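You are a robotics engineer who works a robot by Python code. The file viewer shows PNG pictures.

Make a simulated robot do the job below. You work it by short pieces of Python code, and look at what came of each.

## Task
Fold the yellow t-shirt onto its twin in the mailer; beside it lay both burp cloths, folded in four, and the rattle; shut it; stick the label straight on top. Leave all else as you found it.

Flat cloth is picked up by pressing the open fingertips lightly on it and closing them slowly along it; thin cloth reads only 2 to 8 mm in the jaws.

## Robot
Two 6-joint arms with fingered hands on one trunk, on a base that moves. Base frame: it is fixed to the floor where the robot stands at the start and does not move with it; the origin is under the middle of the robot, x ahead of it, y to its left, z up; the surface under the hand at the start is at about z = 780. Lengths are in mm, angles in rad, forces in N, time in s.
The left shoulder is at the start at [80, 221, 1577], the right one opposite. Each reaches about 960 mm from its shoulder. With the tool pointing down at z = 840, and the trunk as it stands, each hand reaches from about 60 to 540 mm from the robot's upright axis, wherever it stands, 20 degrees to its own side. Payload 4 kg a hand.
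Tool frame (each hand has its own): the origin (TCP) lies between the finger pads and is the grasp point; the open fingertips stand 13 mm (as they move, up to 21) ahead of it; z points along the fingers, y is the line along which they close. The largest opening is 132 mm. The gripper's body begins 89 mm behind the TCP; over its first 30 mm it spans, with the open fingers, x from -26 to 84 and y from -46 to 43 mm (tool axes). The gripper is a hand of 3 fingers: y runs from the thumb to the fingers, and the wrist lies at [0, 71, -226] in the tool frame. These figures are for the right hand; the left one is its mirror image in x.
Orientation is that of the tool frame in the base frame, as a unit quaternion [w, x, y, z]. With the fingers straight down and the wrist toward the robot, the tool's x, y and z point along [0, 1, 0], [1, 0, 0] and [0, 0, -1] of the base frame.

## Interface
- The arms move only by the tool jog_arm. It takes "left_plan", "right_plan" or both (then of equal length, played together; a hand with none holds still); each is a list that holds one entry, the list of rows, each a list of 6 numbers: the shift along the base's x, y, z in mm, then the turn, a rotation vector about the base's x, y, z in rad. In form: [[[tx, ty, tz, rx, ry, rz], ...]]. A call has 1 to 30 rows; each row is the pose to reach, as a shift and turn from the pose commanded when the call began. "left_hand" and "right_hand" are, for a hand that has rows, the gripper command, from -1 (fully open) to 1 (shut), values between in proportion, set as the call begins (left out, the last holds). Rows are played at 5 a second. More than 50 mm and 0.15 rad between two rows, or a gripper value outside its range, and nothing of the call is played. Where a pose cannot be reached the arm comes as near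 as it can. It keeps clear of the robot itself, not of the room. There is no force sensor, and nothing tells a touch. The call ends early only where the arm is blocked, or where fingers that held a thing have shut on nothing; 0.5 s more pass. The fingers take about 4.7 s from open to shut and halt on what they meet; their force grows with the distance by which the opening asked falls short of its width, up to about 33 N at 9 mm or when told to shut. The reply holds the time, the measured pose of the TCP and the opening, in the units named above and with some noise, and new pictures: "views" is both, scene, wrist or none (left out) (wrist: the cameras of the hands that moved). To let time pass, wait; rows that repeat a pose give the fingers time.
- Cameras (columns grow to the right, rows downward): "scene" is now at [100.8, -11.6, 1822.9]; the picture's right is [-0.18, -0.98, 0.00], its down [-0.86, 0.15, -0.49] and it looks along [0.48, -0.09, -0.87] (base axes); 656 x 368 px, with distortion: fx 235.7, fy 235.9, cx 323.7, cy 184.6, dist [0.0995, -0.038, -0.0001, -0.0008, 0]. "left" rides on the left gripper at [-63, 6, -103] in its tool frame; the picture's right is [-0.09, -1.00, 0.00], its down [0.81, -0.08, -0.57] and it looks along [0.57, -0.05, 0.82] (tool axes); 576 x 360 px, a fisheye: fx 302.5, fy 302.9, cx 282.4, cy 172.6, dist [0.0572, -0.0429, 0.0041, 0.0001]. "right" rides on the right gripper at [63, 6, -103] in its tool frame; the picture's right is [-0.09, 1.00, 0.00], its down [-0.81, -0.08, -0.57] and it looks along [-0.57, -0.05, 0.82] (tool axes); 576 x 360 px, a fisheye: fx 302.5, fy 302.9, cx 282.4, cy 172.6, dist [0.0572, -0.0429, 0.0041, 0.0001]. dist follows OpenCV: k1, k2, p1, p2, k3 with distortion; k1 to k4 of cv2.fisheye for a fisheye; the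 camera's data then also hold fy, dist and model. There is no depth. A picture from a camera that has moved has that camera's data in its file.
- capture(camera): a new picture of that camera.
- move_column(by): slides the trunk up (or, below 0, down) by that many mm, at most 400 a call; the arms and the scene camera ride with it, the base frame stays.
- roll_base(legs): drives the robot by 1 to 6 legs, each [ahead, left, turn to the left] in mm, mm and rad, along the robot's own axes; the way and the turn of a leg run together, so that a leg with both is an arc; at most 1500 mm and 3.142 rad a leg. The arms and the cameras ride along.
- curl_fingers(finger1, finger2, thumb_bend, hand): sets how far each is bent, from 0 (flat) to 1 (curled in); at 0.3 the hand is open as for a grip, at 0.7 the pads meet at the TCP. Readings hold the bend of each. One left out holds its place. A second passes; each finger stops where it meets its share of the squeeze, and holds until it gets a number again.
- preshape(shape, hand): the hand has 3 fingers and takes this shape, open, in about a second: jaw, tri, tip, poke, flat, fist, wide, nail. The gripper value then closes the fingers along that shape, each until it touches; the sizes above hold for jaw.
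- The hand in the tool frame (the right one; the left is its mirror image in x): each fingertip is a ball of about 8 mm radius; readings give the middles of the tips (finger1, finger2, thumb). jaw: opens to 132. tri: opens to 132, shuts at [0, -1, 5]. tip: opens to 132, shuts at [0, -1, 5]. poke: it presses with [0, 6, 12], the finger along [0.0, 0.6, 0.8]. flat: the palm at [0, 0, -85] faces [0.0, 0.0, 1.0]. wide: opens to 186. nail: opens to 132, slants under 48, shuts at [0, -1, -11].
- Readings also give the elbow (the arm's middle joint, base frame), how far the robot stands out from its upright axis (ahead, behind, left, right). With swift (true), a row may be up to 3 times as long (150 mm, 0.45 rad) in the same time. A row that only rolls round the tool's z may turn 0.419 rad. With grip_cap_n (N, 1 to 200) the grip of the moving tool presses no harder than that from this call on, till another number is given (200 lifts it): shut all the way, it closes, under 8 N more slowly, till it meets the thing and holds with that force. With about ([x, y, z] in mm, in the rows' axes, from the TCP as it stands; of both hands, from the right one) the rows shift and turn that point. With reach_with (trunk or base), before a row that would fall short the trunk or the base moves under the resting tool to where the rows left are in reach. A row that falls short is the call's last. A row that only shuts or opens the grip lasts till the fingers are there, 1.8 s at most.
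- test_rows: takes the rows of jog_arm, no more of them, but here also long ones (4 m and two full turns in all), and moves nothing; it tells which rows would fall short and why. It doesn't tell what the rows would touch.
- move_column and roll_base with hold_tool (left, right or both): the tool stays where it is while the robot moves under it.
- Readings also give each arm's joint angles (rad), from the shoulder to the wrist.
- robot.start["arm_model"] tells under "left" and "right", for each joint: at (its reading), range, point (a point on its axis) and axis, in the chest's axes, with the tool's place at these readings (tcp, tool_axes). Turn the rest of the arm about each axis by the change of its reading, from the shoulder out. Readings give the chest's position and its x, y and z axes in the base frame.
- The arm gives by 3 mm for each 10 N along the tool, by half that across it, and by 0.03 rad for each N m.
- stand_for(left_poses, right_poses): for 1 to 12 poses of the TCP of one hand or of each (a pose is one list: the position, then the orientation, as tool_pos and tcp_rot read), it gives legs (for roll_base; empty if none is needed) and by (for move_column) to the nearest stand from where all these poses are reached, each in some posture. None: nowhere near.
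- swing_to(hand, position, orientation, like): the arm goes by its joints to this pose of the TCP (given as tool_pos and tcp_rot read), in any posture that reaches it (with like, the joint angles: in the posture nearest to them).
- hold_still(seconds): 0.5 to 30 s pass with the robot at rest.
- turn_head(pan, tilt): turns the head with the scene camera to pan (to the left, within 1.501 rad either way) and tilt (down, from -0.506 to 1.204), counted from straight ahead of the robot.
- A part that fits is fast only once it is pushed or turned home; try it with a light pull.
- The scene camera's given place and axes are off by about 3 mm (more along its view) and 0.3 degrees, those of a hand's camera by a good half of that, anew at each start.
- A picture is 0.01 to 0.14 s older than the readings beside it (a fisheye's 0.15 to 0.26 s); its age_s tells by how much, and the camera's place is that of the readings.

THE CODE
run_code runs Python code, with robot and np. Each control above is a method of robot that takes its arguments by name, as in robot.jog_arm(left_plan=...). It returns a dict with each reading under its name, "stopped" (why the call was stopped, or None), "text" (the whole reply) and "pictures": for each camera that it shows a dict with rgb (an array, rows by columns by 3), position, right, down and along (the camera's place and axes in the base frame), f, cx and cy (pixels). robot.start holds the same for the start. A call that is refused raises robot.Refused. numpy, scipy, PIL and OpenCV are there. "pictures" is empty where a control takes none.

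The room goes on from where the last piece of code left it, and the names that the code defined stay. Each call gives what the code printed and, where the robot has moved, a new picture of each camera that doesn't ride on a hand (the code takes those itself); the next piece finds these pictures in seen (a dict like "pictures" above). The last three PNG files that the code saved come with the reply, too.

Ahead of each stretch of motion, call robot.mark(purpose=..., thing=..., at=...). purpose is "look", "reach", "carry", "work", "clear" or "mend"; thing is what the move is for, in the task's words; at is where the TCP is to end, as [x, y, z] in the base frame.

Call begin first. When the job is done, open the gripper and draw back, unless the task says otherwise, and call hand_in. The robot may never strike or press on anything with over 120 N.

Request:
begin()

```text
The code runs in /workdir/runs/start0.
time: 0.0
left_tool_pos: [574.6, 229.9, 918.5]
left_tcp_rot: [-0.001, 0.707, 0.707, -0.001]
left_opening: 132.0
left_shape: jaw
left_bend: [0.3, 0.3, 0.3]
left_fingertips: [[-11.9, 74.5, 5.3], [12.3, 73.9, 5.1], [0.9, -74.9, 3.8]]
left_joint angles: [0.016, 0.635, 0.0, 0.588, -0.01, -1.92, -0.017]
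left_elbow: [333.0, 225.0, 1298.0]
right_tool_pos: [524.5, -213.3, 902.7]
right_tcp_rot: [-0.001, 0.707, 0.707, -0.001]
right_opening: 132.0
right_shape: jaw
right_bend: [0.3, 0.3, 0.3]
right_fingertips: [[11.6, 73.7, 5.3], [-12.0, 73.6, 5.4], [-0.7, -75.0, 3.8]]
right_joint angles: [-0.014, 0.428, 0.0, 0.892, 0.01, -2.016, 0.016]
right_elbow: [270.0, -218.0, 1252.0]
trunk travel left (down, up): [-830.0, 10.0]
robot x, y, heading: [-1.9, 4.1, 0.0]
stands out: [700.0, 290.0, 290.0, 290.0]
chest position: [5.1, 0.1, 1577.2]
chest axes: [[1.0, 0.0, -0.0032], [0.0, 1.0, 0.0], [0.0032, 0.0, 1.0]]
head pan, tilt: [-0.178, 1.058]
at 0 s; pictures: scene
```

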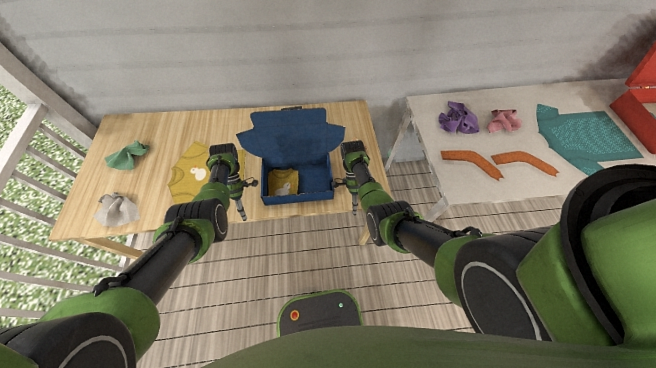

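```python
import numpy as np, cv2, os
from PIL import Image
print(robot.start.keys())
print({k:v for k,v in robot.start.items() if k not in ('pictures','text')})
def save(p,name,scale=2,crop=None):
    im=Image.fromarray(p['rgb'] if isinstance(p,dict) else p)
    if crop: im=im.crop(crop)
    im=im.resize((int(im.width*scale),int(im.height*scale)),Image.LANCZOS)
    im.save(name)
P={}
for c in ['scene','left','right']:
    r=robot.capture(camera=c)
    P[c]=r['pictures'][c]
    print(c,{k:v for k,v in P[c].items() if k!='rgb'})
    save(P[c],c+'.png',2.5)
```

```text
dict_keys(['stopped', 'text', 'time', 'left_tool_pos', 'left_tcp_rot', 'left_opening', 'left_shape', 'left_bend', 'left_fingertips', 'left_joint angles', 'left_elbow', 'right_tool_pos', 'right_tcp_rot', 'right_opening', 'right_shape', 'right_bend', 'right_fingertips', 'right_joint angles', 'right_elbow', 'trunk travel left (down, up)', 'robot x, y, heading', 'stands out', 'chest position', 'chest axes', 'head pan, tilt', 'pictures', 'arm_model'])
{'stopped': None, 'time': 0.0, 'left_tool_pos': [574.6, 229.9, 918.5], 'left_tcp_rot': [-0.001, 0.707, 0.707, -0.001], 'left_opening': 132.0, 'left_shape': 'jaw', 'left_bend': [0.3, 0.3, 0.3], 'left_fingertips': [[-11.9, 74.5, 5.3], [12.3, 73.9, 5.1], [0.9, -74.9, 3.8]], 'left_joint angles': [0.016, 0.635, 0.0, 0.588, -0.01, -1.92, -0.017], 'left_elbow': [333.0, 225.0, 1298.0], 'right_tool_pos': [524.5, -213.3, 902.7], 'right_tcp_rot': [-0.001, 0.707, 0.707, -0.001], 'right_opening': 132.0, 'right_shape': 'jaw', 'right_bend': [0.3, 0.3, 0.3], 'right_fingertips': [[11.6, 73.7, 5.3], [-12.0, 73.6, 5.4], [-0.7, -75.0, 3.8]], 'right_joint angles': [-0.014, 0.428, 0.0, 0.892, 0.01, -2.016, 0.016], 'right_elbow': [270.0, -218.0, 1252.0], 'trunk travel left (down, up)': [-830.0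, 10.0], 'robot x, y, heading': [-1.9, 4.1, 0.0], 'stands out': [700.0, 290.0, 290.0, 290.0], 'chest position': [5.1, 0.1, 1577.2], 'chest axes': [[1.0, 0.0, -0.0032], [0.0, 1.0, 0.0], [0.0032, 0.0, 1.0]], 'head pan, tilt': [-0.178, 1.058], 'arm_model': {'left': {'at': [0.01606, 0.636, 0.0, 0.58818, -0.01117, -1.92021, -0.01658], 'range': [[-1.8675, 1.8675], [-1.15192, 2.16421], [0.0, 0.0], [0.03491, 2.56563], [-2.86234, 2.86234], [-2.00713, 2.00713], [-3.00197, 3.00197]], 'point': [[74.6, 220.8, 104.0], [74.9, 220.8, 0.4], [142.0, 221.9, -89.9], [329.1, 224.9, -277.9], [419.3, 226.3, -350.5], [638.3, 229.9, -428.8], [593.6, 229.9, -482.7]], 'axis': [[-0.0032, 0.0, 1.0], [0.0161, -0.9999, 0.0], [0.0, 0.0, 0.0], [0.0161, -0.9999, 0.0], [-0.9415, -0.0152, 0.3368], [0.0124, -0.9999, -0.0104], [0.6388, -0.0001, 0.7693]], 'slides': [False, False, False, False, False, False, False], 'tcp': [568.7, 229.8, -654.8], 'tool_axes': [[0.0004, 1.0, -0.0002], [1.0, -0.0004, 0.0051], [0.0051, -0.0002, -1.0]]}, 'right': {'at': [-0.01466, 0.42778, 0.0, 0.89239, 0.01047, -2.01673, 0.01536], 'range': [[-1.8675, 1.8675], [-1.15192, 2.16421], [0.0, 0.0], [0.03491, 2.56563], [-2.86234, 2.86234], [-2.00713, 2.00713], [-3.00197, 3.00197]], 'point': [[74.6, -220.9, 104.0], [74.9, -220.9, 0.4], [121.9, -220.2, -101.8], [266.1, -218.1, -324.5], [362.9, -216.7, -388.1], [588.3, -213.4, -445.0], [543.6, -213.4, -498.9]], 'axis': [[0.0032, 0.0, -1.0], [0.0146, -0.9999, 0.0], [0.0, 0.0, 0.0], [0.0146, -0.9999, 0.0], [0.9694, 0.0141, -0.2449], [0.012, -0.9999, -0.0102], [-0.6391, 0.0002, -0.7691]], 'slides': [False, False, False, False, False, False, False], 'tcp': [518.7, -213.3, -671.0], 'tool_axes': [[-0.0003, 1.0, 0.0004], [1.0, 0.0003, 0.0048], [0.0048, 0.0004, -1.0]]}}}
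scene {'position': array([ 100.8,  -11.6, 1822.9]), 'right': array([-1.766e-01, -9.843e-01,  6.000e-04]), 'down': array([-0.859 ,  0.1538, -0.4884]), 'along': array([ 0.4806, -0.0868, -0.8726]), 'f': 235.7, 'cx': 323.7, 'cy': 184.6, 'fy': 235.9, 'dist': array([ 0.0995, -0.038 , -0.0001, -0.0008,  0.    ]), 'model': 'radial', 'age_s': 0.049}
left {'position': array([ 580.8,  167. , 1019.8]), 'right': array([-9.957e-01, -9.280e-02,  7.000e-04]), 'down': array([-0.0755,  0.8139,  0.576 ]), 'along': array([-0.054 ,  0.5735, -0.8174]), 'f': 302.5, 'cx': 282.4, 'cy': 172.6, 'fy': 302.9, 'dist': array([ 0.0572, -0.0429,  0.0041,  0.0001]), 'model': 'fisheye', 'age_s': 0.196}
right {'position': array([ 531.6, -150.8, 1004. ]), 'right': array([ 0.9958, -0.0917, -0.0015]), 'down': array([-0.0744, -0.8156,  0.5738]), 'along': array([-0.0538, -0.5714, -0.819 ]), 'f': 302.5, 'cx': 282.4, 'cy': 172.6, 'fy': 302.9, 'dist': array([ 0.0572, -0.0429,  0.0041,  0.0001]), 'model': 'fisheye', 'age_s': 0.224}
at 0 s; pictures: scene.png, left.png, right.png
```

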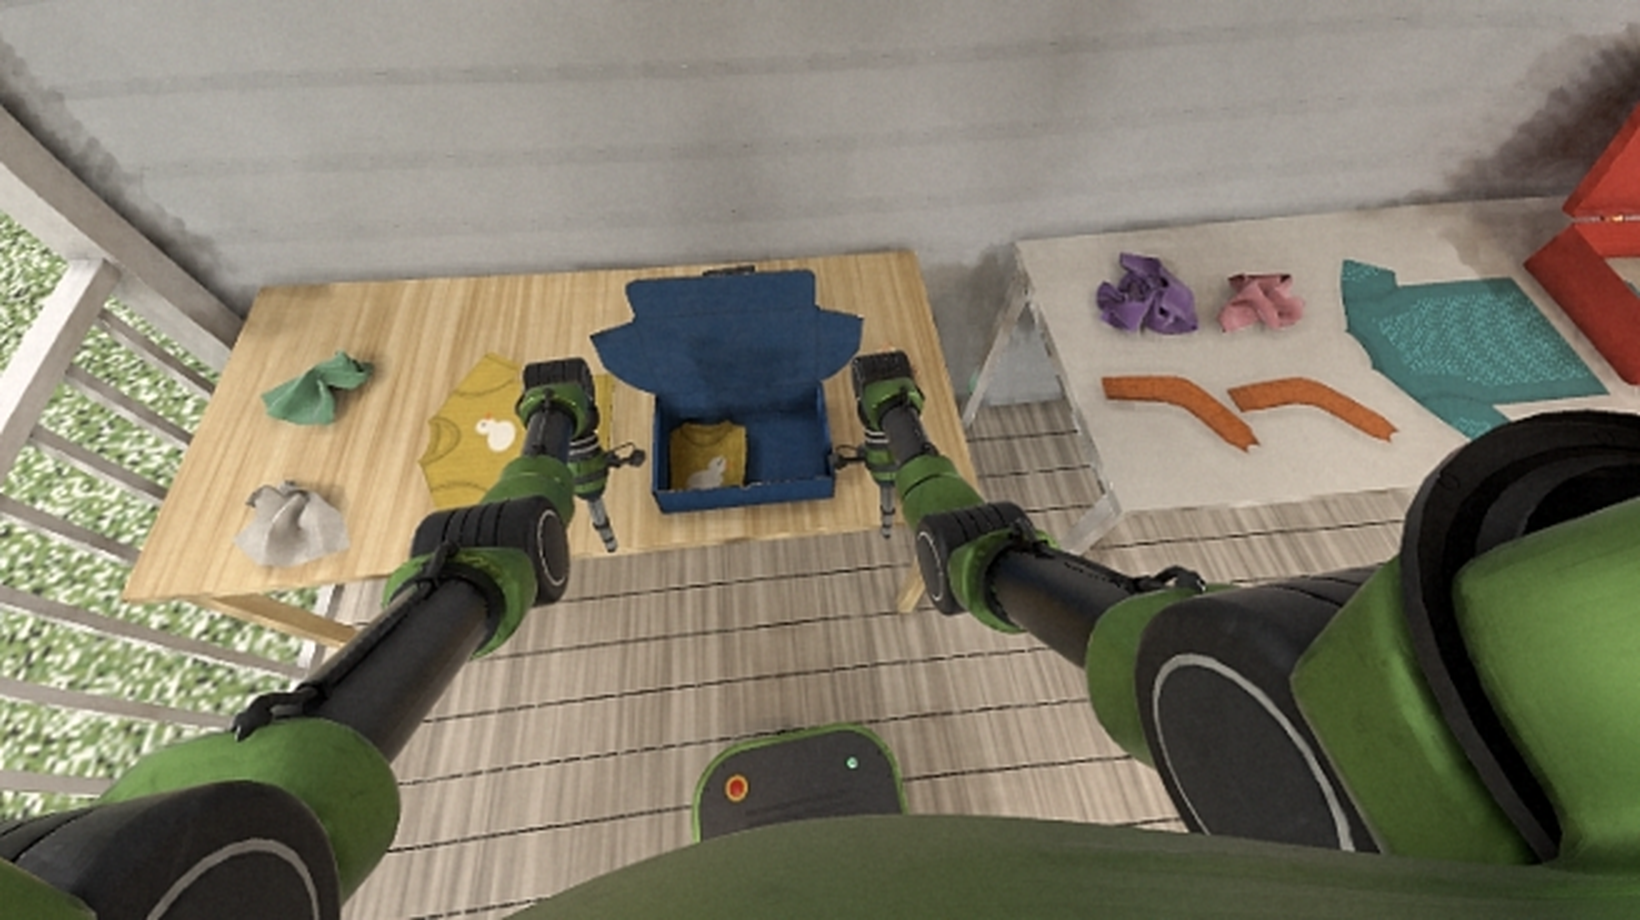

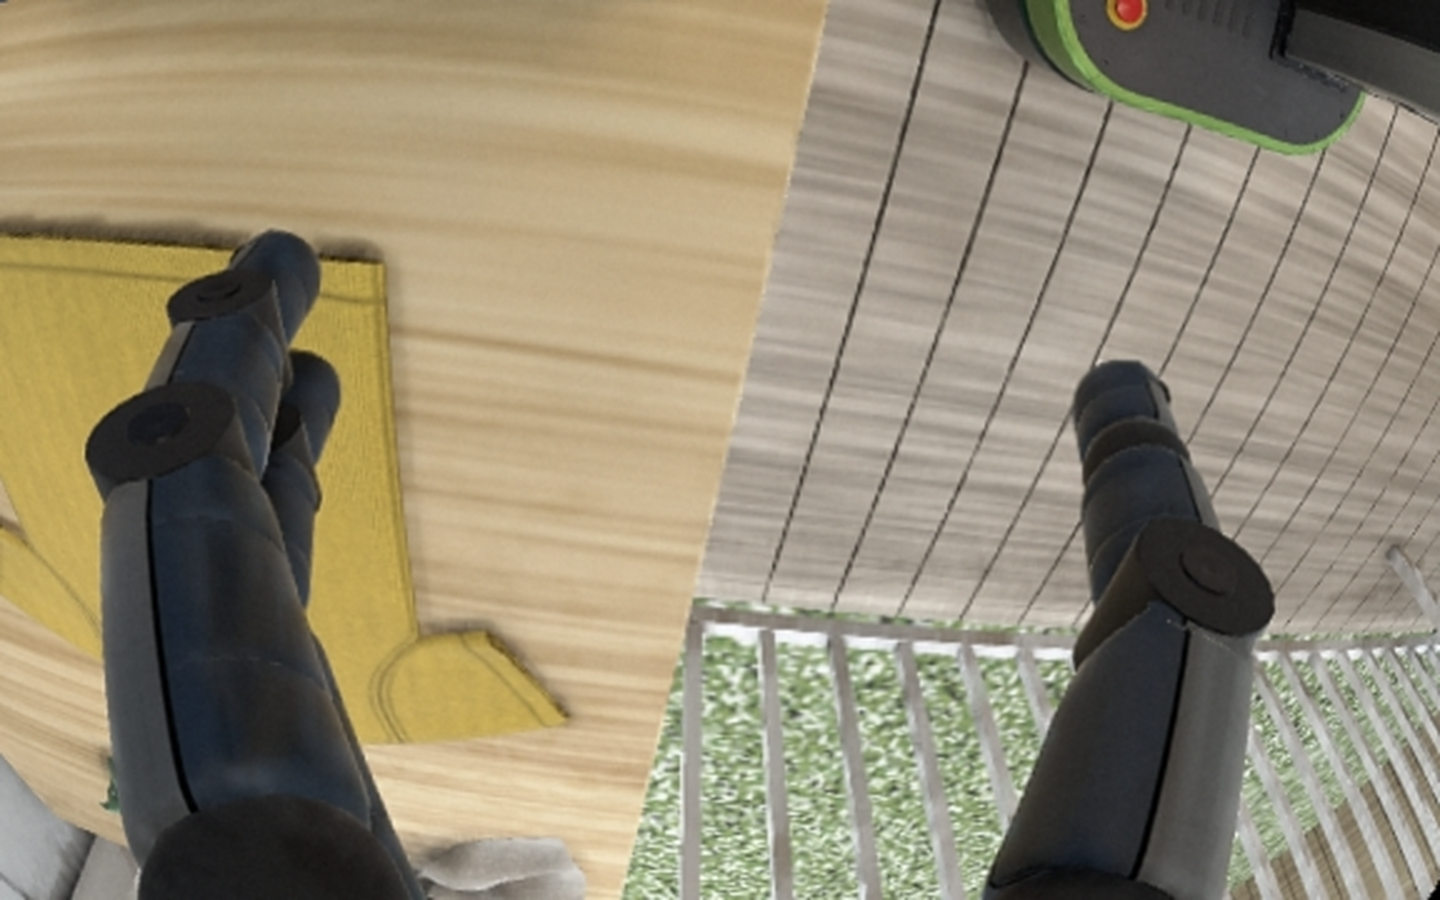

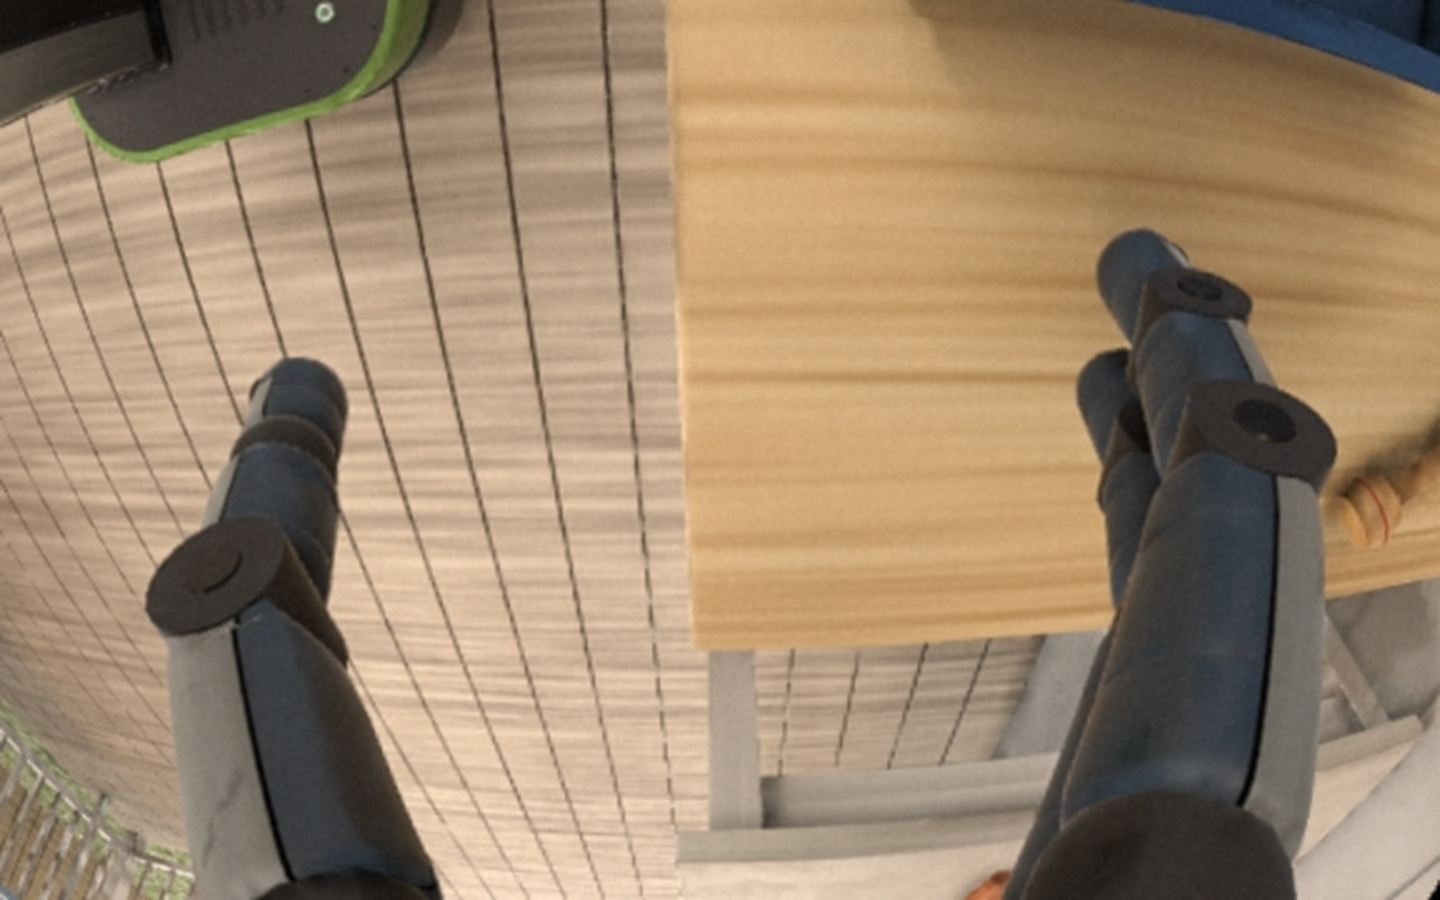

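```python
from scipy.spatial.transform import Rotation as Rot
def K(p): return np.array([[p['f'],0,p['cx']],[0,p['fy'],p['cy']],[0,0,1.]])
def RC(p): return np.array([p['right'],p['down'],p['along']],float)
def proj(p,X):
    X=np.asarray(X,float).reshape(-1,3)
    Y=(X-p['position'])@RC(p).T
    if p['model']=='fisheye':
        r=np.hypot(Y[:,0],Y[:,1]); th=np.arctan2(r,Y[:,2]); k=p['dist']
        td=th*(1+k[0]*th**2+k[1]*th**4+k[2]*th**6+k[3]*th**8)
        s=td/np.maximum(r,1e-9)
        uv=np.c_[p['f']*Y[:,0]*s+p['cx'],p['fy']*Y[:,1]*s+p['cy']]
        uv[th>1.35]=-1e4
        return uv
    x=Y[:,0]/Y[:,2]; y=Y[:,1]/Y[:,2]; r2=x*x+y*y; k1,k2,p1,p2,k3=p['dist']
    d=1+k1*r2+k2*r2**2+k3*r2**3
    xd=x*d+2*p1*x*y+p2*(r2+2*x*x); yd=y*d+p1*(r2+2*y*y)+2*p2*x*y
    uv=np.c_[p['f']*xd+p['cx'],p['fy']*yd+p['cy']]
    uv[(Y[:,2]<=0)|(r2>3.0)]=-1e4
    return uv
def ray(p,uv):
    uv=np.asarray(uv,float).reshape(-1,1,2)
    if p['model']=='fisheye':
        n=cv2.fisheye.undistortPoints(uv,K(p),np.array(p['dist'],float))
    else:
        n=cv2.undistortPointsIter(uv,K(p),np.array(p['dist'],float),None,None,(cv2.TERM_CRITERIA_COUNT|cv2.TERM_CRITERIA_EPS,100,1e-9))
    n=n.reshape(-1,2); d=np.c_[n,np.ones(len(n))]@RC(p)
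    return d/np.linalg.norm(d,axis=1)[:,None]
def onz(p,uv,z=780):
    d=ray(p,uv); t=(z-p['position'][2])/d[:,2]
    return np.round(p['position']+d*t[:,None],1)
def tri(obs):
    A=np.zeros((3,3));b=np.zeros(3)
    for p,uv in obs:
        d=ray(p,uv)[0]; M=np.eye(3)-np.outer(d,d); A+=M; b+=M@p['position']
    X=np.linalg.solve(A,b)
    res=[np.linalg.norm(np.cross(X-p['position'],ray(p,uv)[0])) for p,uv in obs]
    return np.round(X,1),np.round(res,1)
def top(p,xr,yr,z=780,s=2,name=None,grid=50):
    # picture: up = +x, right = -y
    xs=np.arange(xr[1],xr[0],-1/s); ys=np.arange(yr[1],yr[0],-1/s)
    Xg,Yg=np.meshgrid(xs,ys,indexing='ij')
    uv=proj(p,np.c_[Xg.ravel(),Yg.ravel(),np.full(Xg.size,z)]).astype(np.float32)
    im=cv2.remap(p['rgb'],uv[:,0].reshape(Xg.shape),uv[:,1].reshape(Xg.shape),cv2.INTER_CUBIC)
    im=np.ascontiguousarray(im)
    if grid:
        ov=im.copy()
        for x in range(int(np.ceil(xr[0]/grid))*grid,int(xr[1])+1,grid):
            r=int((xr[1]-x)*s); cv2.line(ov,(0,r),(im.shape[1],r),(255,255,255),1)
        for y in range(int(np.ceil(yr[0]/grid))*grid,int(yr[1])+1,grid):
            c=int((yr[1]-y)*s); cv2.line(ov,(c,0),(c,im.shape[0]),(255,255,255),1)
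        im=cv2.addWeighted(ov,0.3,im,0.7,0)
        for x in range(int(np.ceil(xr[0]/grid))*grid,int(xr[1])+1,grid):
            r=int((xr[1]-x)*s); cv2.putText(im,str(x),(2,r-2),0,0.45,(255,0,0),1,cv2.LINE_AA)
        for y in range(int(np.ceil(yr[0]/grid))*grid,int(yr[1])+1,grid):
            c=int((yr[1]-y)*s); cv2.putText(im,str(y),(c+2,12),0,0.45,(255,0,0),1,cv2.LINE_AA)
    if name: Image.fromarray(im).save(name)
    return im
def multi(cam,n=6):
    ps=[robot.capture(camera=cam)['pictures'][cam] for i in range(n)]
    p=dict(ps[-1]); p['rgb']=np.mean([q['rgb'].astype(float) for q in ps],axis=0).round().astype(np.uint8)
    for k in ['position','right','down','along']: p[k]=np.mean([q[k] for q in ps],axis=0)
    return p
S0=multi('scene')
top(S0,(400,1200),(-450,1200),780,1,'top.png',100)
save(S0,'c1.png',7,(210,90,400,230))
save(S0,'c2.png',7,(40,100,260,250))
```

```text
at 0 s; pictures: top.png, c1.png, c2.png
```

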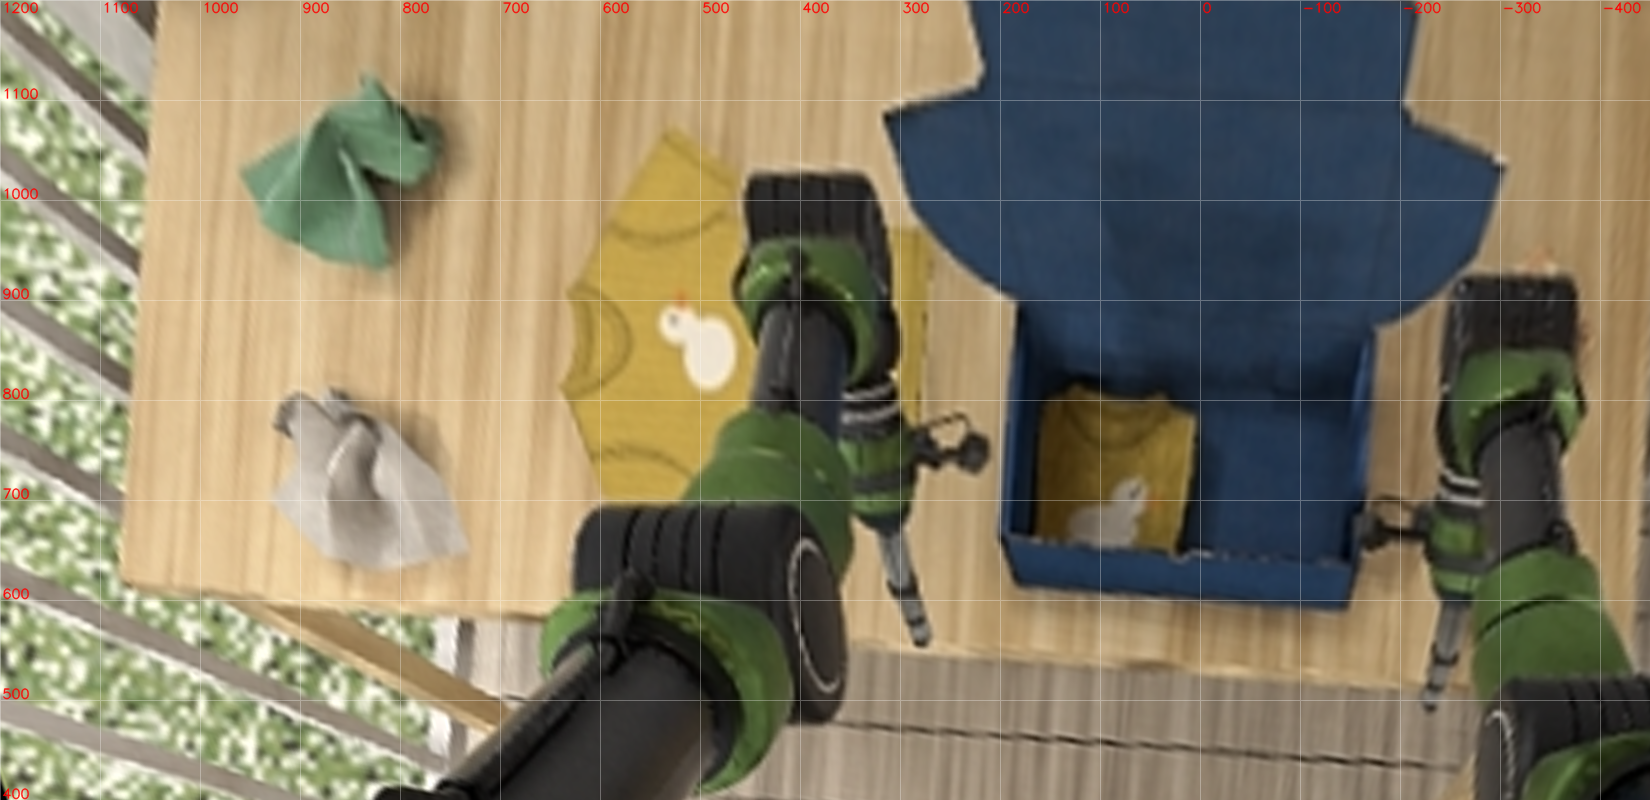

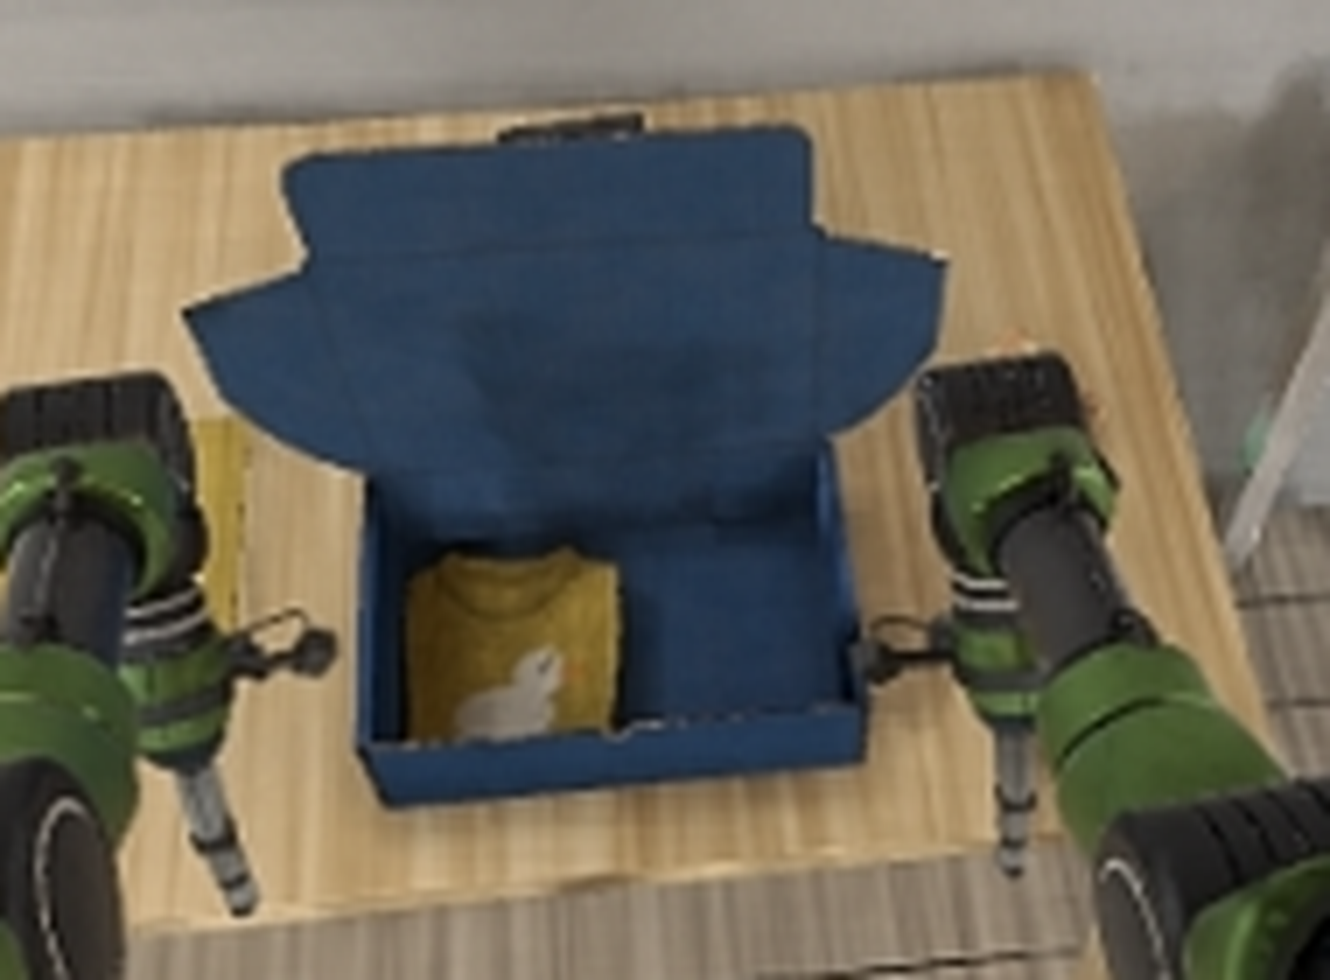

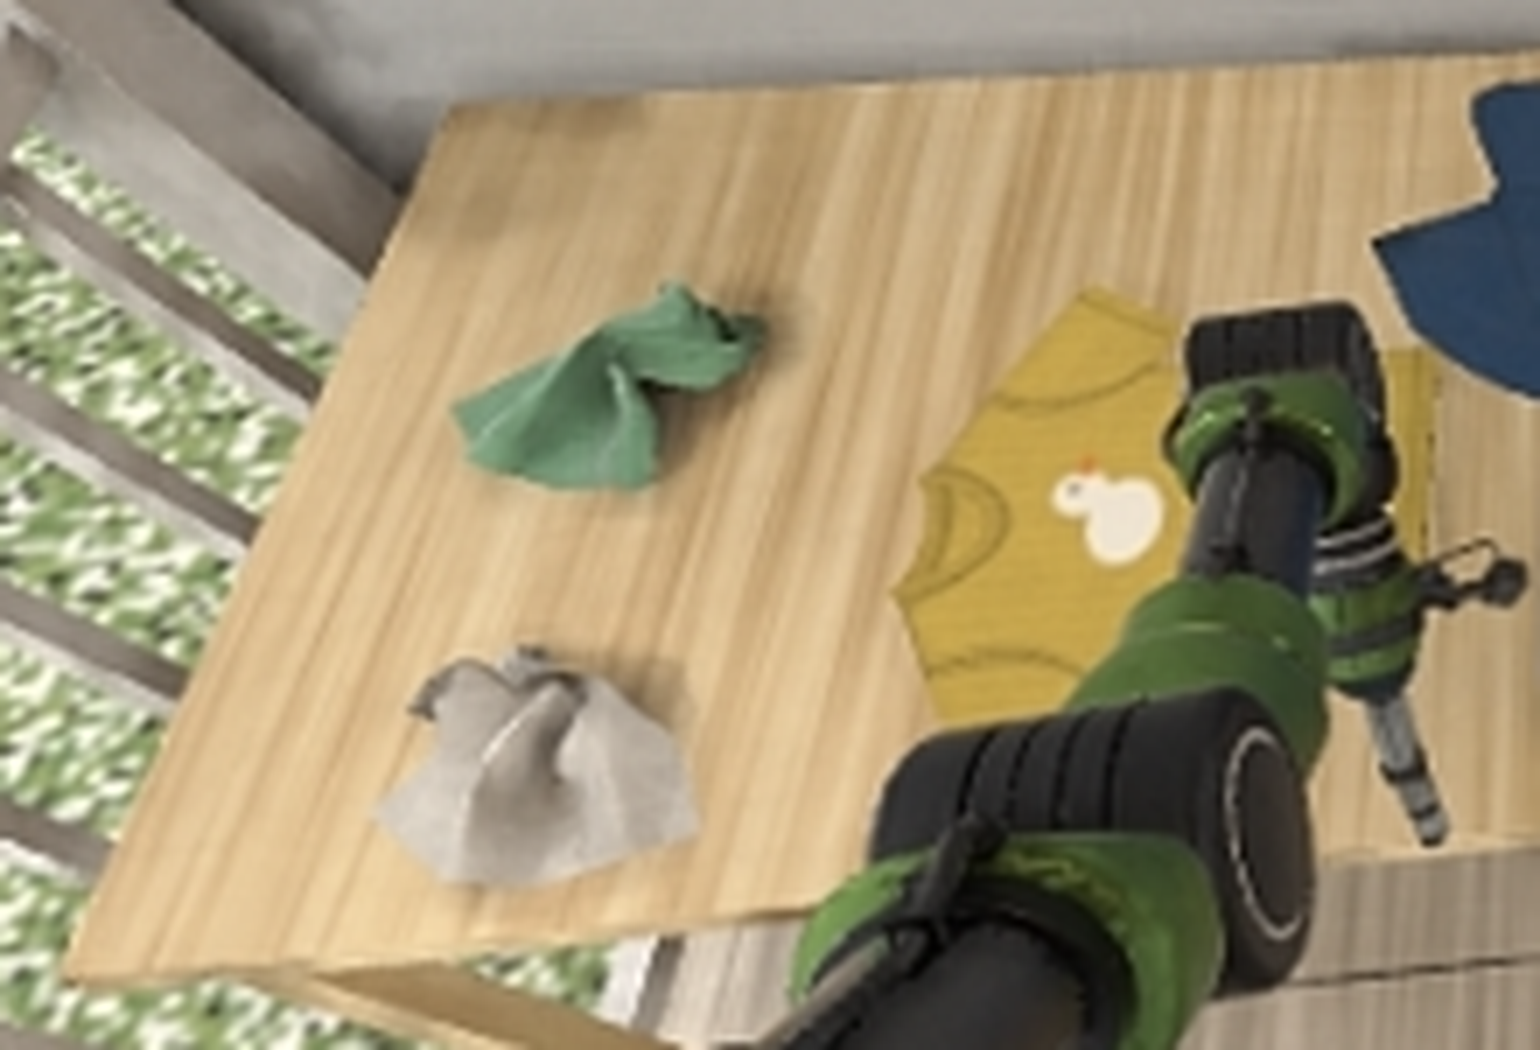

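```python
import datetime
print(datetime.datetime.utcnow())
AM=robot.start['arm_model']
def fk(side,q,allpts=False):
    m=AM[side]; R=np.eye(3); t=np.zeros(3); pts=[]; axs=[]
    for i in range(7):
        p=R@np.array(m['point'][i])+t; a=R@np.array(m['axis'][i]); pts.append(p); axs.append(a)
        if i==2: continue
        Ri=Rot.from_rotvec(a/np.linalg.norm(a)*(q[i]-m['at'][i])).as_matrix()
        R=Ri@R; t=Ri@(t-p)+p
    P_=R@np.array(m['tcp'])+t; RT=R@np.array(m['tool_axes']).T
    return (P_,RT,pts,axs) if allpts else (P_,RT)
IDX=[0,1,3,4,5,6]
def ik(side,p,R,q0,it=60):
    m=AM[side]; q=np.array(q0,float); lo=np.array(m['range'])[:,0]; hi=np.array(m['range'])[:,1]
    for k in range(it):
        P_,RT,pts,axs=fk(side,q,True)
        e=np.r_[(p-P_)/300,Rot.from_matrix(R@RT.T).as_rotvec()]
        if np.linalg.norm(e)<1e-3: break
        J=np.array([np.r_[np.cross(axs[i],P_-pts[i])/300,axs[i]] for i in IDX]).T
        dq=J.T@np.linalg.solve(J@J.T+1e-3*np.eye(6),e)
        n=np.abs(dq).max()
        if n>0.3: dq*=0.3/n
        q[IDX]+=dq; q=np.clip(q,lo,hi)
    return q,np.linalg.norm(e)
def qR(q): return Rot.from_quat([q[1],q[2],q[3],q[0]]).as_matrix()
def Rq(R):
    q=Rot.from_matrix(R).as_quat(); return [q[3],q[0],q[1],q[2]]
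R0=np.array([[0,1,0],[1,0,0],[0,0,-1.]]).T
def Rd(yaw,tilt=0,roll=0):
    # yaw (deg): heading of tool y (thumb->fingers); tilt (deg): about tool x; roll about tool y
    return Rot.from_euler('z',yaw,degrees=True).as_matrix()@R0@Rot.from_euler('x',tilt,degrees=True).as_matrix()@Rot.from_euler('y',roll,degrees=True).as_matrix()
# reach map for left arm, for trunk heights
for dz in [0,-150,-300,-400]:
    print('trunk',dz)
    for yaw in [0,45,90,135,-45,-90,-135]:
        ok=[]
        for x in range(200,900,50):
            q0=np.array(AM['left']['at']); q=q0
            p=np.array([x,150,790-(1577+dz)])
            for f in np.linspace(0.2,1,5):
                q,e=ik('left',np.array(AM['left']['tcp'])*(1-f)+p*f,Rd(yaw*f),q,25)
            if e<0.01: ok.append(x)
        print('  yaw',yaw,(min(ok),max(ok)) if ok else None, np.round(q,2))
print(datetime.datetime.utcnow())
```

```text
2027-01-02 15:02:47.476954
trunk 0
  yaw 0 (200, 450) [-0.08  0.81  0.    0.33  0.04 -1.75  0.07]
  yaw 45 (200, 450) [-0.02  0.8   0.    0.33  0.35 -1.61  0.62]
  yaw 90 (200, 500) [ 0.    0.77  0.    0.33  0.58 -1.23  1.21]
  yaw 135 (200, 550) [-0.02  0.74  0.    0.33  0.48 -0.68  2.  ]
  yaw -45 (200, 450) [-0.14  0.81  0.    0.33 -0.28 -1.67 -0.48]
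  yaw -90 (200, 500) [-0.17  0.78  0.    0.33 -0.54 -1.34 -1.06]
  yaw -135 (200, 550) [-0.17  0.75  0.    0.33 -0.57 -0.82 -1.75]
trunk -150
  yaw 0 None [-0.08  0.94  0.    0.33  0.04 -1.9   0.07]
  yaw 45 (200, 600) [-0.02  0.94  0.    0.33  0.39 -1.74  0.7 ]
  yaw 90 (200, 650) [ 0.    0.91  0.    0.33  0.62 -1.31  1.33]
  yaw 135 (200, 650) [-0.03  0.88  0.    0.33  0.5  -0.76  2.12]
  yaw -45 (550, 600) [-0.14  0.94  0.    0.33 -0.31 -1.8  -0.55]
  yaw -90 (200, 650) [-0.18  0.92  0.    0.33 -0.58 -1.43 -1.17]
  yaw -135 (200, 650) [-0.17  0.89  0.    0.33 -0.58 -0.88 -1.89]
trunk -300
  yaw 0 None [-0.08  1.1   0.    0.33  0.05 -2.01  0.08]
  yaw 45 (700, 700) [-0.02  1.09  0.    0.33  0.43 -1.88  0.79]
  yaw 90 (200, 750) [-0.    1.08  0.    0.33  0.64 -1.43  1.46]
  yaw 135 (250, 750) [-0.03  1.06  0.    0.34  0.52 -0.91  2.2 ]
  yaw -45 None [-0.14  1.1   0.    0.33 -0.35 -1.96 -0.62]
  yaw -90 (600, 700) [-0.18  1.08  0.    0.33 -0.62 -1.55 -1.3 ]
  yaw -135 (200, 750) [-0.16  1.06  0.    0.33 -0.59 -1.02 -2.  ]
trunk -400
  yaw 0 None [-0.08  1.22  0.    0.33  0.05 -2.01  0.09]
  yaw 45 None [-0.03  1.31  0.    0.13  0.44 -1.87  0.81]
  yaw 90 (600, 750) [-0.    1.34  0.    0.03  0.67 -1.4   1.44]
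  yaw 135 (350, 800) [-0.03  1.16  0.    0.4   0.51 -1.06  2.26]
  yaw -45 None [-0.14  1.31  0.    0.13 -0.37 -1.87 -0.64]
  yaw -90 (700, 750) [-0.18  1.33  0.    0.07 -0.63 -1.53 -1.3 ]
  yaw -135 (350, 800) [-0.17  1.19  0.    0.33 -0.58 -1.14 -2.06]
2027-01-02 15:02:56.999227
at 0 s; pictures: none, as the robot has not moved
```

```python
def px(u,v,s=2.5,o=(0,0)): return ((u+0.5)/s-0.5+o[0],(v+0.5)/s-0.5+o[1])
L0=P['left'];Rr0=P['right']
X,_=tri([(S0,px(736,788)),(L0,px(1128,8))]);print('button',X,_)
X2,_=tri([(S0,px(852,763)),(Rr0,px(324,12))]);print('led',X2,_)
print('column L',onz(L0,[px(1285,58),px(1350,90),px(1360,100),px(1300,152),px(1085,85)],X[2]))
print('column R',onz(Rr0,[px(160,65),px(90,95),px(75,105),px(150,160),px(385,70)],X[2]))
print('base front',onz(S0,[px(720,748),px(870,725),px(800,732)],X[2]))
print('edge L',onz(L0,[px(826,5),px(740,400),px(625,890)]))
print('edge R',onz(Rr0,[px(668,5),px(682,350),px(695,648),px(1430,578)]))
print('edge S',onz(S0,[px(125,598),px(380,575),px(700,546),px(880,529),px(262,287),px(912,251)]))
print('shirt L',onz(L0,[px(384,264),px(416,638),px(487,632),px(570,718),px(5,236),px(20,530),px(370,743)]))
print('rattle',onz(Rr0,[px(1365,515),px(1430,470)],795))
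o=(40,100)
print('shirt S',onz(S0,[px(920,478,7,o),px(892,595,7,o),px(1092,285,7,o),px(1180,320,7,o),px(1440,352,7,o),px(985,400,7,o),px(925,680,7,o)]))
o=(210,90)
print('box bottom front',onz(S0,[px(385,806,7,o),px(863,762,7,o)]))
for z in [840,850,860]:
    print(z,'box top',onz(S0,[px(358,747,7,o),px(868,702,7,o),px(364,474,7,o),px(832,436,7,o)],z).tolist())
```

```text
button [157.1 139.8 274.9] [7. 7.]
led [ 155.6 -126.6  264.2] [4.8 4.8]
column L [[ -62.5  123.   274.9]
 [-183.   124.7  274.9]
 [-206.   130.6  274.9]
 [-127.3  223.2  274.9]
 [ 188.5  224.4  274.9]]
column R [[ -55.7 -128.5  274.9]
 [-174.  -128.5  274.9]
 [-203.8 -132.   274.9]
 [-108.6 -228.7  274.9]
 [ 212.  -204.1  274.9]]
base front [[ 240.8  174.8  274.9]
 [ 224.9 -179.9  274.9]
 [ 239.3  -13.7  274.9]]
edge L [[543.9 176.5 780. ]
 [553.9 319.3 780. ]
 [589.7 808.5 780. ]]
edge R [[ 519.5 -161.9  780. ]
 [ 511.7 -272.6  780. ]
 [ 500.2 -428.4  780. ]
 [ 975.9 -465.2  780. ]]
edge S [[ 620.2 1073.5  780. ]
 [ 584.6  670.8  780. ]
 [ 535.   118.6  780. ]
 [ 508.5 -220.8  780. ]
 [1343.  1028.6  780. ]
 [1223.9 -472.3  780. ]]
shirt L [[686.1 273.  780. ]
 [703.5 479.5 780. ]
 [663.7 467.8 780. ]
 [623.8 539.5 780. ]
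 [882.7 258.6 780. ]
 [973.1 445.9 780. ]
 [758.  598.4 780. ]]
rattle [[ 838.2 -376.   795. ]
 [ 879.7 -352.9  795. ]]
shirt S [[ 908.4  632.9  780. ]
 [ 810.4  639.3  780. ]
 [1073.3  527.7  780. ]
 [1027.4  460.8  780. ]
 [ 963.8  266.9  780. ]
 [ 972.7  595.6  780. ]
 [ 737.7  609.5  780. ]]
box bottom front [[ 616.3  183.9  780. ]
 [ 590.8 -145.9  780. ]]
840 box top [[632.6, 187.7, 840.0], [606.0, -150.2, 840.0], [853.5, 172.3, 840.0], [828.6, -167.7, 840.0]]
850 box top [[627.2, 185.6, 850.0], [600.8, -148.8, 850.0], [845.8, 170.4, 850.0], [821.2, -166.1, 850.0]]
860 box top [[621.8, 183.6, 860.0], [595.7, -147.4, 860.0], [838.2, 168.6, 860.0], [813.8, -164.5, 860.0]]
at 0 s; pictures: none, as the robot has not moved
```

```python
def ikall(side,p,R):
    # all solutions by a few seeds (chest frame)
    sols=[]
    az=np.arctan2(p[1]-AM[side]['point'][0][1],p[0]-75)*(1 if side=='left' else -1)
    for q5,q6,q7 in [(0,-1.5,0),(0.5,-1,2),(-0.5,-1,-2),(2,1,0),(-2,1,0),(1,1,2),(-1,1,-2),(1,1,-2),(-1,1,2)]:
        q,e=ik(side,p,R,[np.clip(az,-1.8,1.8),0.3,0,1.2,q5,q6,q7],80)
        if e<0.004 and not any(np.abs(q-s).max()<0.1 for s in sols): sols.append(q)
    return sols
for dz in [-100,-200]:
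  for p in [(350,150,790),(550,150,790),(350,150,1100)]:
    print('dz',dz,p)
    for yaw in [-90,-135,-160,-170,-180,170,160,135,90]:
        s=ikall('left',np.array([p[0],p[1],p[2]-1577-dz]),Rd(yaw))
        print('  ',yaw,[np.round(q[IDX],2).tolist() for q in s])
```

```text
dz -100 (350, 150, 790)
   -90 [[-0.48, -0.17, 1.59, -0.62, -1.76, -1.11], [-0.48, -0.17, 1.59, 2.52, 1.76, 2.03]]
   -135 [[-0.5, -0.31, 1.71, -0.7, -1.26, -1.69], [-0.5, -0.31, 1.71, 2.44, 1.26, 1.45]]
   -160 [[-0.43, -0.37, 1.76, -0.59, -0.94, -2.12], [-0.43, -0.37, 1.76, 2.55, 0.94, 1.02]]
   -170 [[-0.39, -0.39, 1.78, -0.48, -0.83, -2.35], [-0.39, -0.39, 1.78, 2.66, 0.83, 0.79]]
   -180 [[-0.34, -0.41, 1.78, -0.32, -0.74, -2.64], [-0.34, -0.41, 1.78, 2.82, 0.74, 0.5]]
   170 [[-0.28, -0.41, 1.79, -0.11, -0.69, -2.98]]
   160 [[-0.22, -0.41, 1.79, 0.13, -0.69, 2.94]]
   135 [[-0.09, -0.38, 1.77, 0.55, -0.9, 2.21], [-0.09, -0.38, 1.77, -2.59, 0.9, -0.94]]
   90 [[-0.0, -0.26, 1.67, 0.7, -1.45, 1.47], [0.0, -0.26, 1.67, -2.44, 1.45, -1.67]]
dz -100 (550, 150, 790)
   -90 [[-0.29, 0.38, 0.91, -0.66, -1.54, -1.18], [-0.29, 0.38, 0.91, 2.48, 1.54, 1.97]]
   -135 [[-0.28, 0.2, 1.17, -0.68, -1.1, -1.85], [-0.28, 0.2, 1.18, 2.46, 1.1, 1.29]]
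   -160 [[-0.23, 0.13, 1.26, -0.49, -0.85, -2.34], [-0.23, 0.13, 1.26, 2.66, 0.85, 0.8]]
   -170 [[-0.2, 0.12, 1.28, -0.35, -0.77, -2.59], [-0.2, 0.12, 1.28, 2.8, 0.77, 0.55]]
   -180 [[-0.17, 0.11, 1.3, -0.17, -0.72, -2.88]]
   170 []
   160 [[-0.11, 0.11, 1.29, 0.23, -0.73, 2.79]]
   135 [[-0.05, 0.15, 1.24, 0.57, -0.92, 2.17], [-0.05, 0.15, 1.24, -2.57, 0.92, -0.98]]
   90 [[-0.0, 0.31, 1.02, 0.71, -1.39, 1.42], [0.0, 0.31, 1.02, -2.43, 1.39, -1.72]]
dz -100 (350, 150, 1100)
   -90 []
   -135 []
   -160 []
   -170 []
   -180 []
   170 []
   160 []
   135 []
   90 []
dz -200 (350, 150, 790)
   -90 [[-0.48, -0.2, 1.91, -0.67, -1.99, -1.29], [-0.48, -0.2, 1.91, 2.47, 1.99, 1.85]]
   -135 [[-0.5, -0.34, 2.03, -0.67, -1.48, -1.87], [-0.5, -0.34, 2.03, 2.48, 1.48, 1.27]]
   -160 [[-0.43, -0.41, 2.08, -0.51, -1.18, -2.29], [-0.43, -0.41, 2.08, 2.63, 1.18, 0.85]]
   -170 [[-0.39, -0.43, 2.1, -0.4, -1.08, -2.5], [-0.39, -0.44, 2.1, 2.75, 1.08, 0.64]]
   -180 [[-0.34, -0.45, 2.11, -0.25, -1.0, -2.74]]
   170 []
   160 [[-0.22, -0.46, 2.11, 0.1, -0.97, 2.99]]
   135 [[-0.09, -0.42, 2.09, 0.47, -1.14, 2.37], [-0.09, -0.42, 2.09, -2.67, 1.14, -0.77]]
   90 [[-0.0, -0.29, 1.99, 0.7, -1.67, 1.66], [0.0, -0.29, 1.99, -2.44, 1.68, -1.48]]
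dz -200 (550, 150, 790)
   -90 [[-0.29, 0.31, 1.32, -0.68, -1.8, -1.39], [-0.29, 0.31, 1.32, 2.46, 1.8, 1.76]]
   -135 [[-0.28, 0.16, 1.53, -0.61, -1.35, -2.04], [-0.28, 0.16, 1.53, 2.53, 1.35, 1.1]]
   -160 [[-0.23, 0.1, 1.6, -0.4, -1.12, -2.5], [-0.23, 0.1, 1.6, 2.74, 1.12, 0.64]]
   -170 [[-0.2, 0.08, 1.62, -0.27, -1.06, -2.71]]
   -180 [[-0.17, 0.07, 1.63, -0.13, -1.02, -2.94]]
   170 []
   160 [[-0.11, 0.08, 1.63, 0.18, -1.03, 2.87]]
   135 [[-0.05, 0.11, 1.58, 0.48, -1.19, 2.34], [-0.05, 0.11, 1.58, -2.66, 1.19, -0.8]]
   90 [[-0.0, 0.25, 1.4, 0.7, -1.64, 1.63], [0.0, 0.25, 1.4, -2.44, 1.64, -1.52]]
dz -200 (350, 150, 1100)
   -90 []
   -135 []
   -160 []
   -170 []
   -180 []
   170 []
   160 []
   135 []
   90 []
at 0 s; pictures: none, as the robot has not moved
```

```python
def Ry(d): return Rot.from_euler('y',d,degrees=True).as_matrix()
def Rz(d): return Rot.from_euler('z',d,degrees=True).as_matrix()
def Rx(d): return Rot.from_euler('x',d,degrees=True).as_matrix()
# analytic IK (spherical wrist) for speed
def geom(side):
    m=AM[side]; p=np.array(m['point']); 
    W=p[5]; RT=np.array(m['tool_axes']).T
    return dict(Wt=RT.T@(W-np.array(m['tcp'])),a7=RT.T@np.array(m['axis'][6]),L1=np.linalg.norm(p[3]-p[1]),L2=np.linalg.norm(W-p[3]))
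print(geom('left'),geom('right'))
for dz in [0,-100,-200]:
    print('dz',dz,'   x=',list(range(250,751,50)))
    for z in [790,900,1000,1100,1150]:
        row=[]
        for x in range(250,751,50):
            best='--'
            for t in [0,10,20,30,45,60]:
                R=Ry(-t)@Rd(-165)
                q,e=ik('left',np.array([x,150,z-1577-dz]),R,[-0.2,0.2,0,1.5,-0.4,-1,-2.4],30)
                if e<0.004: best=t;break
            row.append(best)
        print(z,row)
```

```text
{'Wt': array([ 8.2640000e-02,  7.0752560e+01, -2.2564506e+02]), 'a7': array([ 1.6600000e-06,  6.4272347e-01, -7.6604210e-01]), 'L1': np.float64(376.9420910431733), 'L2': np.float64(344.0936645740517)} {'Wt': array([-3.0480000e-02,  7.0684770e+01, -2.2566596e+02]), 'a7': array([ 8.4090000e-05, -6.4279162e-01,  7.6603240e-01]), 'L1': np.float64(376.99507954348684), 'L2': np.float64(344.0278767774495)}
dz 0    x= [250, 300, 350, 400, 450, 500, 550, 600, 650, 700, 750]
790 [0, 0, 0, 0, 0, 0, 0, 10, '--', '--', '--']
900 [0, 0, 0, 0, 0, 0, 0, 0, 0, 10, '--']
1000 [0, 0, 0, 0, 0, 0, 0, 0, 0, 0, 0]
1100 [0, 0, 0, 0, 0, 0, 0, 0, 0, 0, 0]
1150 [30, 30, 0, 0, 0, 0, 0, 0, 0, 0, 0]
dz -100    x= [250, 300, 350, 400, 450, 500, 550, 600, 650, 700, 750]
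790 [0, 0, 0, 0, 0, 0, 0, 0, 0, 10, '--']
900 [0, 0, 0, 0, 0, 0, 0, 0, 0, 0, 0]
1000 [0, 0, 0, 0, 0, 0, 0, 0, 0, 0, 0]
1100 ['--', 45, 45, 0, 0, 0, 0, 0, 0, 0, 0]
1150 ['--', 60, 60, 0, 0, 0, 0, 0, 0, 0, 0]
dz -200    x= [250, 300, 350, 400, 450, 500, 550, 600, 650, 700, 750]
790 [0, 0, 0, 0, 0, 0, 0, 0, 0, 0, 0]
900 [0, 0, 0, 0, 0, 0, 0, 0, 0, 0, 0]
1000 ['--', 45, 45, 0, 0, 0, 0, 0, 0, 0, 0]
1100 ['--', '--', '--', '--', 10, 0, 0, 0, 0, 0, 0]
1150 ['--', '--', '--', '--', '--', 10, 10, 0, 0, 0, 0]
at 0 s; pictures: none, as the robot has not moved
```

```python
from scipy.spatial.transform import Slerp
ST={'r':robot.start}; CMD={}
def sync(r=None,sides=('left','right')):
    r=r or ST['r']
    for s in sides: CMD[s]=(np.array(r[s+'_tool_pos'],float),qR(r[s+'_tcp_rot']))
sync()
def yawof(R): return np.degrees(np.arctan2(R[1,1],R[0,1]))
def show(r=None):
    r=r or ST['r']
    print('t',r['time'],'stopped',r['stopped'],'base',r['robot x, y, heading'],'chest z',r['chest position'][2])
    for s in ('left','right'):
        R=qR(r[s+'_tcp_rot'])
        print(' ',s,r[s+'_tool_pos'],'err',np.round(np.array(r[s+'_tool_pos'])-CMD[s][0],1),'yaw %.0f'%yawof(R),'z',np.round(R[:,2],2),'open',r[s+'_opening'],'bend',r[s+'_bend'],'tips',r[s+'_fingertips'],'q',np.round(np.array(r[s+'_joint angles'])[IDX],2))
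def interp(A,B,f):
    rv=Rot.from_matrix(B[1]@A[1].T).as_rotvec()
    return (A[0]*(1-f)+B[0]*f,Rot.from_rotvec(rv*f).as_matrix()@A[1])
def ang(A,B): return np.linalg.norm(Rot.from_matrix(B@A.T).as_rotvec())
def mk(left=None,right=None,step=40,astep=0.13,start=None):
    # waypoints -> pose lists; step may be a list, per segment
    W={s:w for s,w in (('left',left),('right',right)) if w is not None}
    n=len(next(iter(W.values()))); out={s:[] for s in W}; cur={s:(start or CMD)[s] for s in W}
    for i in range(n):
        st=step[i] if hasattr(step,'__len__') else step
        tg={s:(np.array(W[s][i][0],float),W[s][i][1] if W[s][i][1] is not None else cur[s][1]) for s in W}
        k=max(1,max(int(np.ceil(max(np.linalg.norm(tg[s][0]-cur[s][0])/st,ang(cur[s][1],tg[s][1])/astep)-1e-6)) for s in W))
        for s in W:
            out[s]+=[interp(cur[s],tg[s],(j+1)/k) for j in range(k)]; cur[s]=tg[s]
    return out
def rows(s,poses,base=None):
    p0,R_=base or CMD[s]
    return [[float(v) for v in np.r_[p-p0,Rot.from_matrix(R@R_.T).as_rotvec()]] for p,R in poses]
def gv(o): return float(np.clip(1-2*o/132,-1,1))
def play(pl,lo=None,ro=None,quiet=False,**kw):
    n=len(next(iter(pl.values()))); nch=int(np.ceil(n/30)); sz=int(np.ceil(n/nch))
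    for i in range(0,n,sz):
        a={s+'_plan':[rows(s,pl[s][i:i+sz])] for s in pl}
        if i==0:
            if lo is not None: a['left_hand']=gv(lo)
            if ro is not None: a['right_hand']=gv(ro)
        r=robot.jog_arm(**a,**kw); ST['r']=r
        for s in pl: CMD[s]=pl[s][min(i+sz,n)-1]
        bad=[s for s in pl if np.linalg.norm(np.array(r[s+'_tool_pos'])-CMD[s][0])>15]
        if r['stopped'] or bad:
            print('STOP',r['text'][:700]); 
            if bad: sync(r,bad)
            break
    if not quiet: show(r)
    return r
def chest(r=None):
    r=r or ST['r']; return np.array(r['chest position'],float),np.array(r['chest axes'],float).T
def chk(pl,ch=None,q0=None,verbose=False):
    c,Rc=ch or chest(); res={}
    for s in pl:
        q=np.array(q0[s] if q0 else ST['r'][s+'_joint angles'],float); Q=[];E=[]
        for p,R in pl[s]:
            q,e=ik(s,Rc.T@(p-c),Rc.T@R,q,20); Q.append(q.copy());E.append(e)
        Q=np.array(Q);E=np.array(E); res[s]=Q
        print(s,'n',len(Q),'bad rows',np.where(E>0.005)[0].tolist(),'qmin',np.round(Q.min(0)[IDX],2),'qmax',np.round(Q.max(0)[IDX],2))
    return res
def test(pl):
    r=robot.test_rows(**{s+'_plan':[rows(s,pl[s][:30])] for s in pl}); print(r['text'][:900]); return r
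pl=mk(left=[((500,235,965),Rd(-80)),((300,215,1000),Rd(-165))],right=[((470,-225,960),Rd(80)),((300,-215,1000),Rd(165))],astep=0.145)
chk(pl); _=test(pl)
```

```text
left n 21 bad rows [2, 3, 4] qmin [-0.2  -0.63  0.65 -0.7  -2.01 -2.63] qmax [-0.    0.6   2.23 -0.1  -0.98 -0.14]
right n 21 bad rows [0, 1, 2, 3, 4, 5] qmin [-0.22 -0.63  0.92 -0.7  -2.01 -2.63] qmax [-0.03  0.41  2.23 -0.08 -0.98 -0.12]
left hand would fall short: row 3, 4, 5 (row 3: joint 5 at its end (1 is at the shoulder); short by 6.0 mm and 0.07 rad; another posture of the arm reaches the last pose; with reach_with the robot looks for a place from which the rows are in reach)
right hand would fall short: row 1, 2, 3, 4, 5, 6, 7, 8, 9, 10, 11, 12 (row 1: joint 5 at its end (1 is at the shoulder); short by 8.0 mm and 0.105 rad; another posture of the arm reaches the last pose; with reach_with the robot looks for a place from which the rows are in reach)
left fingertips at the last pose, as now bent (base frame): [[224.0, 207.0, 997.0], [230.0, 184.0, 997.0], [371.0, 234.0, 997.0]]
right fingertips at the last pose, as now bent (base frame): [[224.0, -207.0, 996.0], [230.0, -184.0, 996.0], [371.0, -234.0, 997.0]]
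at 0 s; pictures: scene
```

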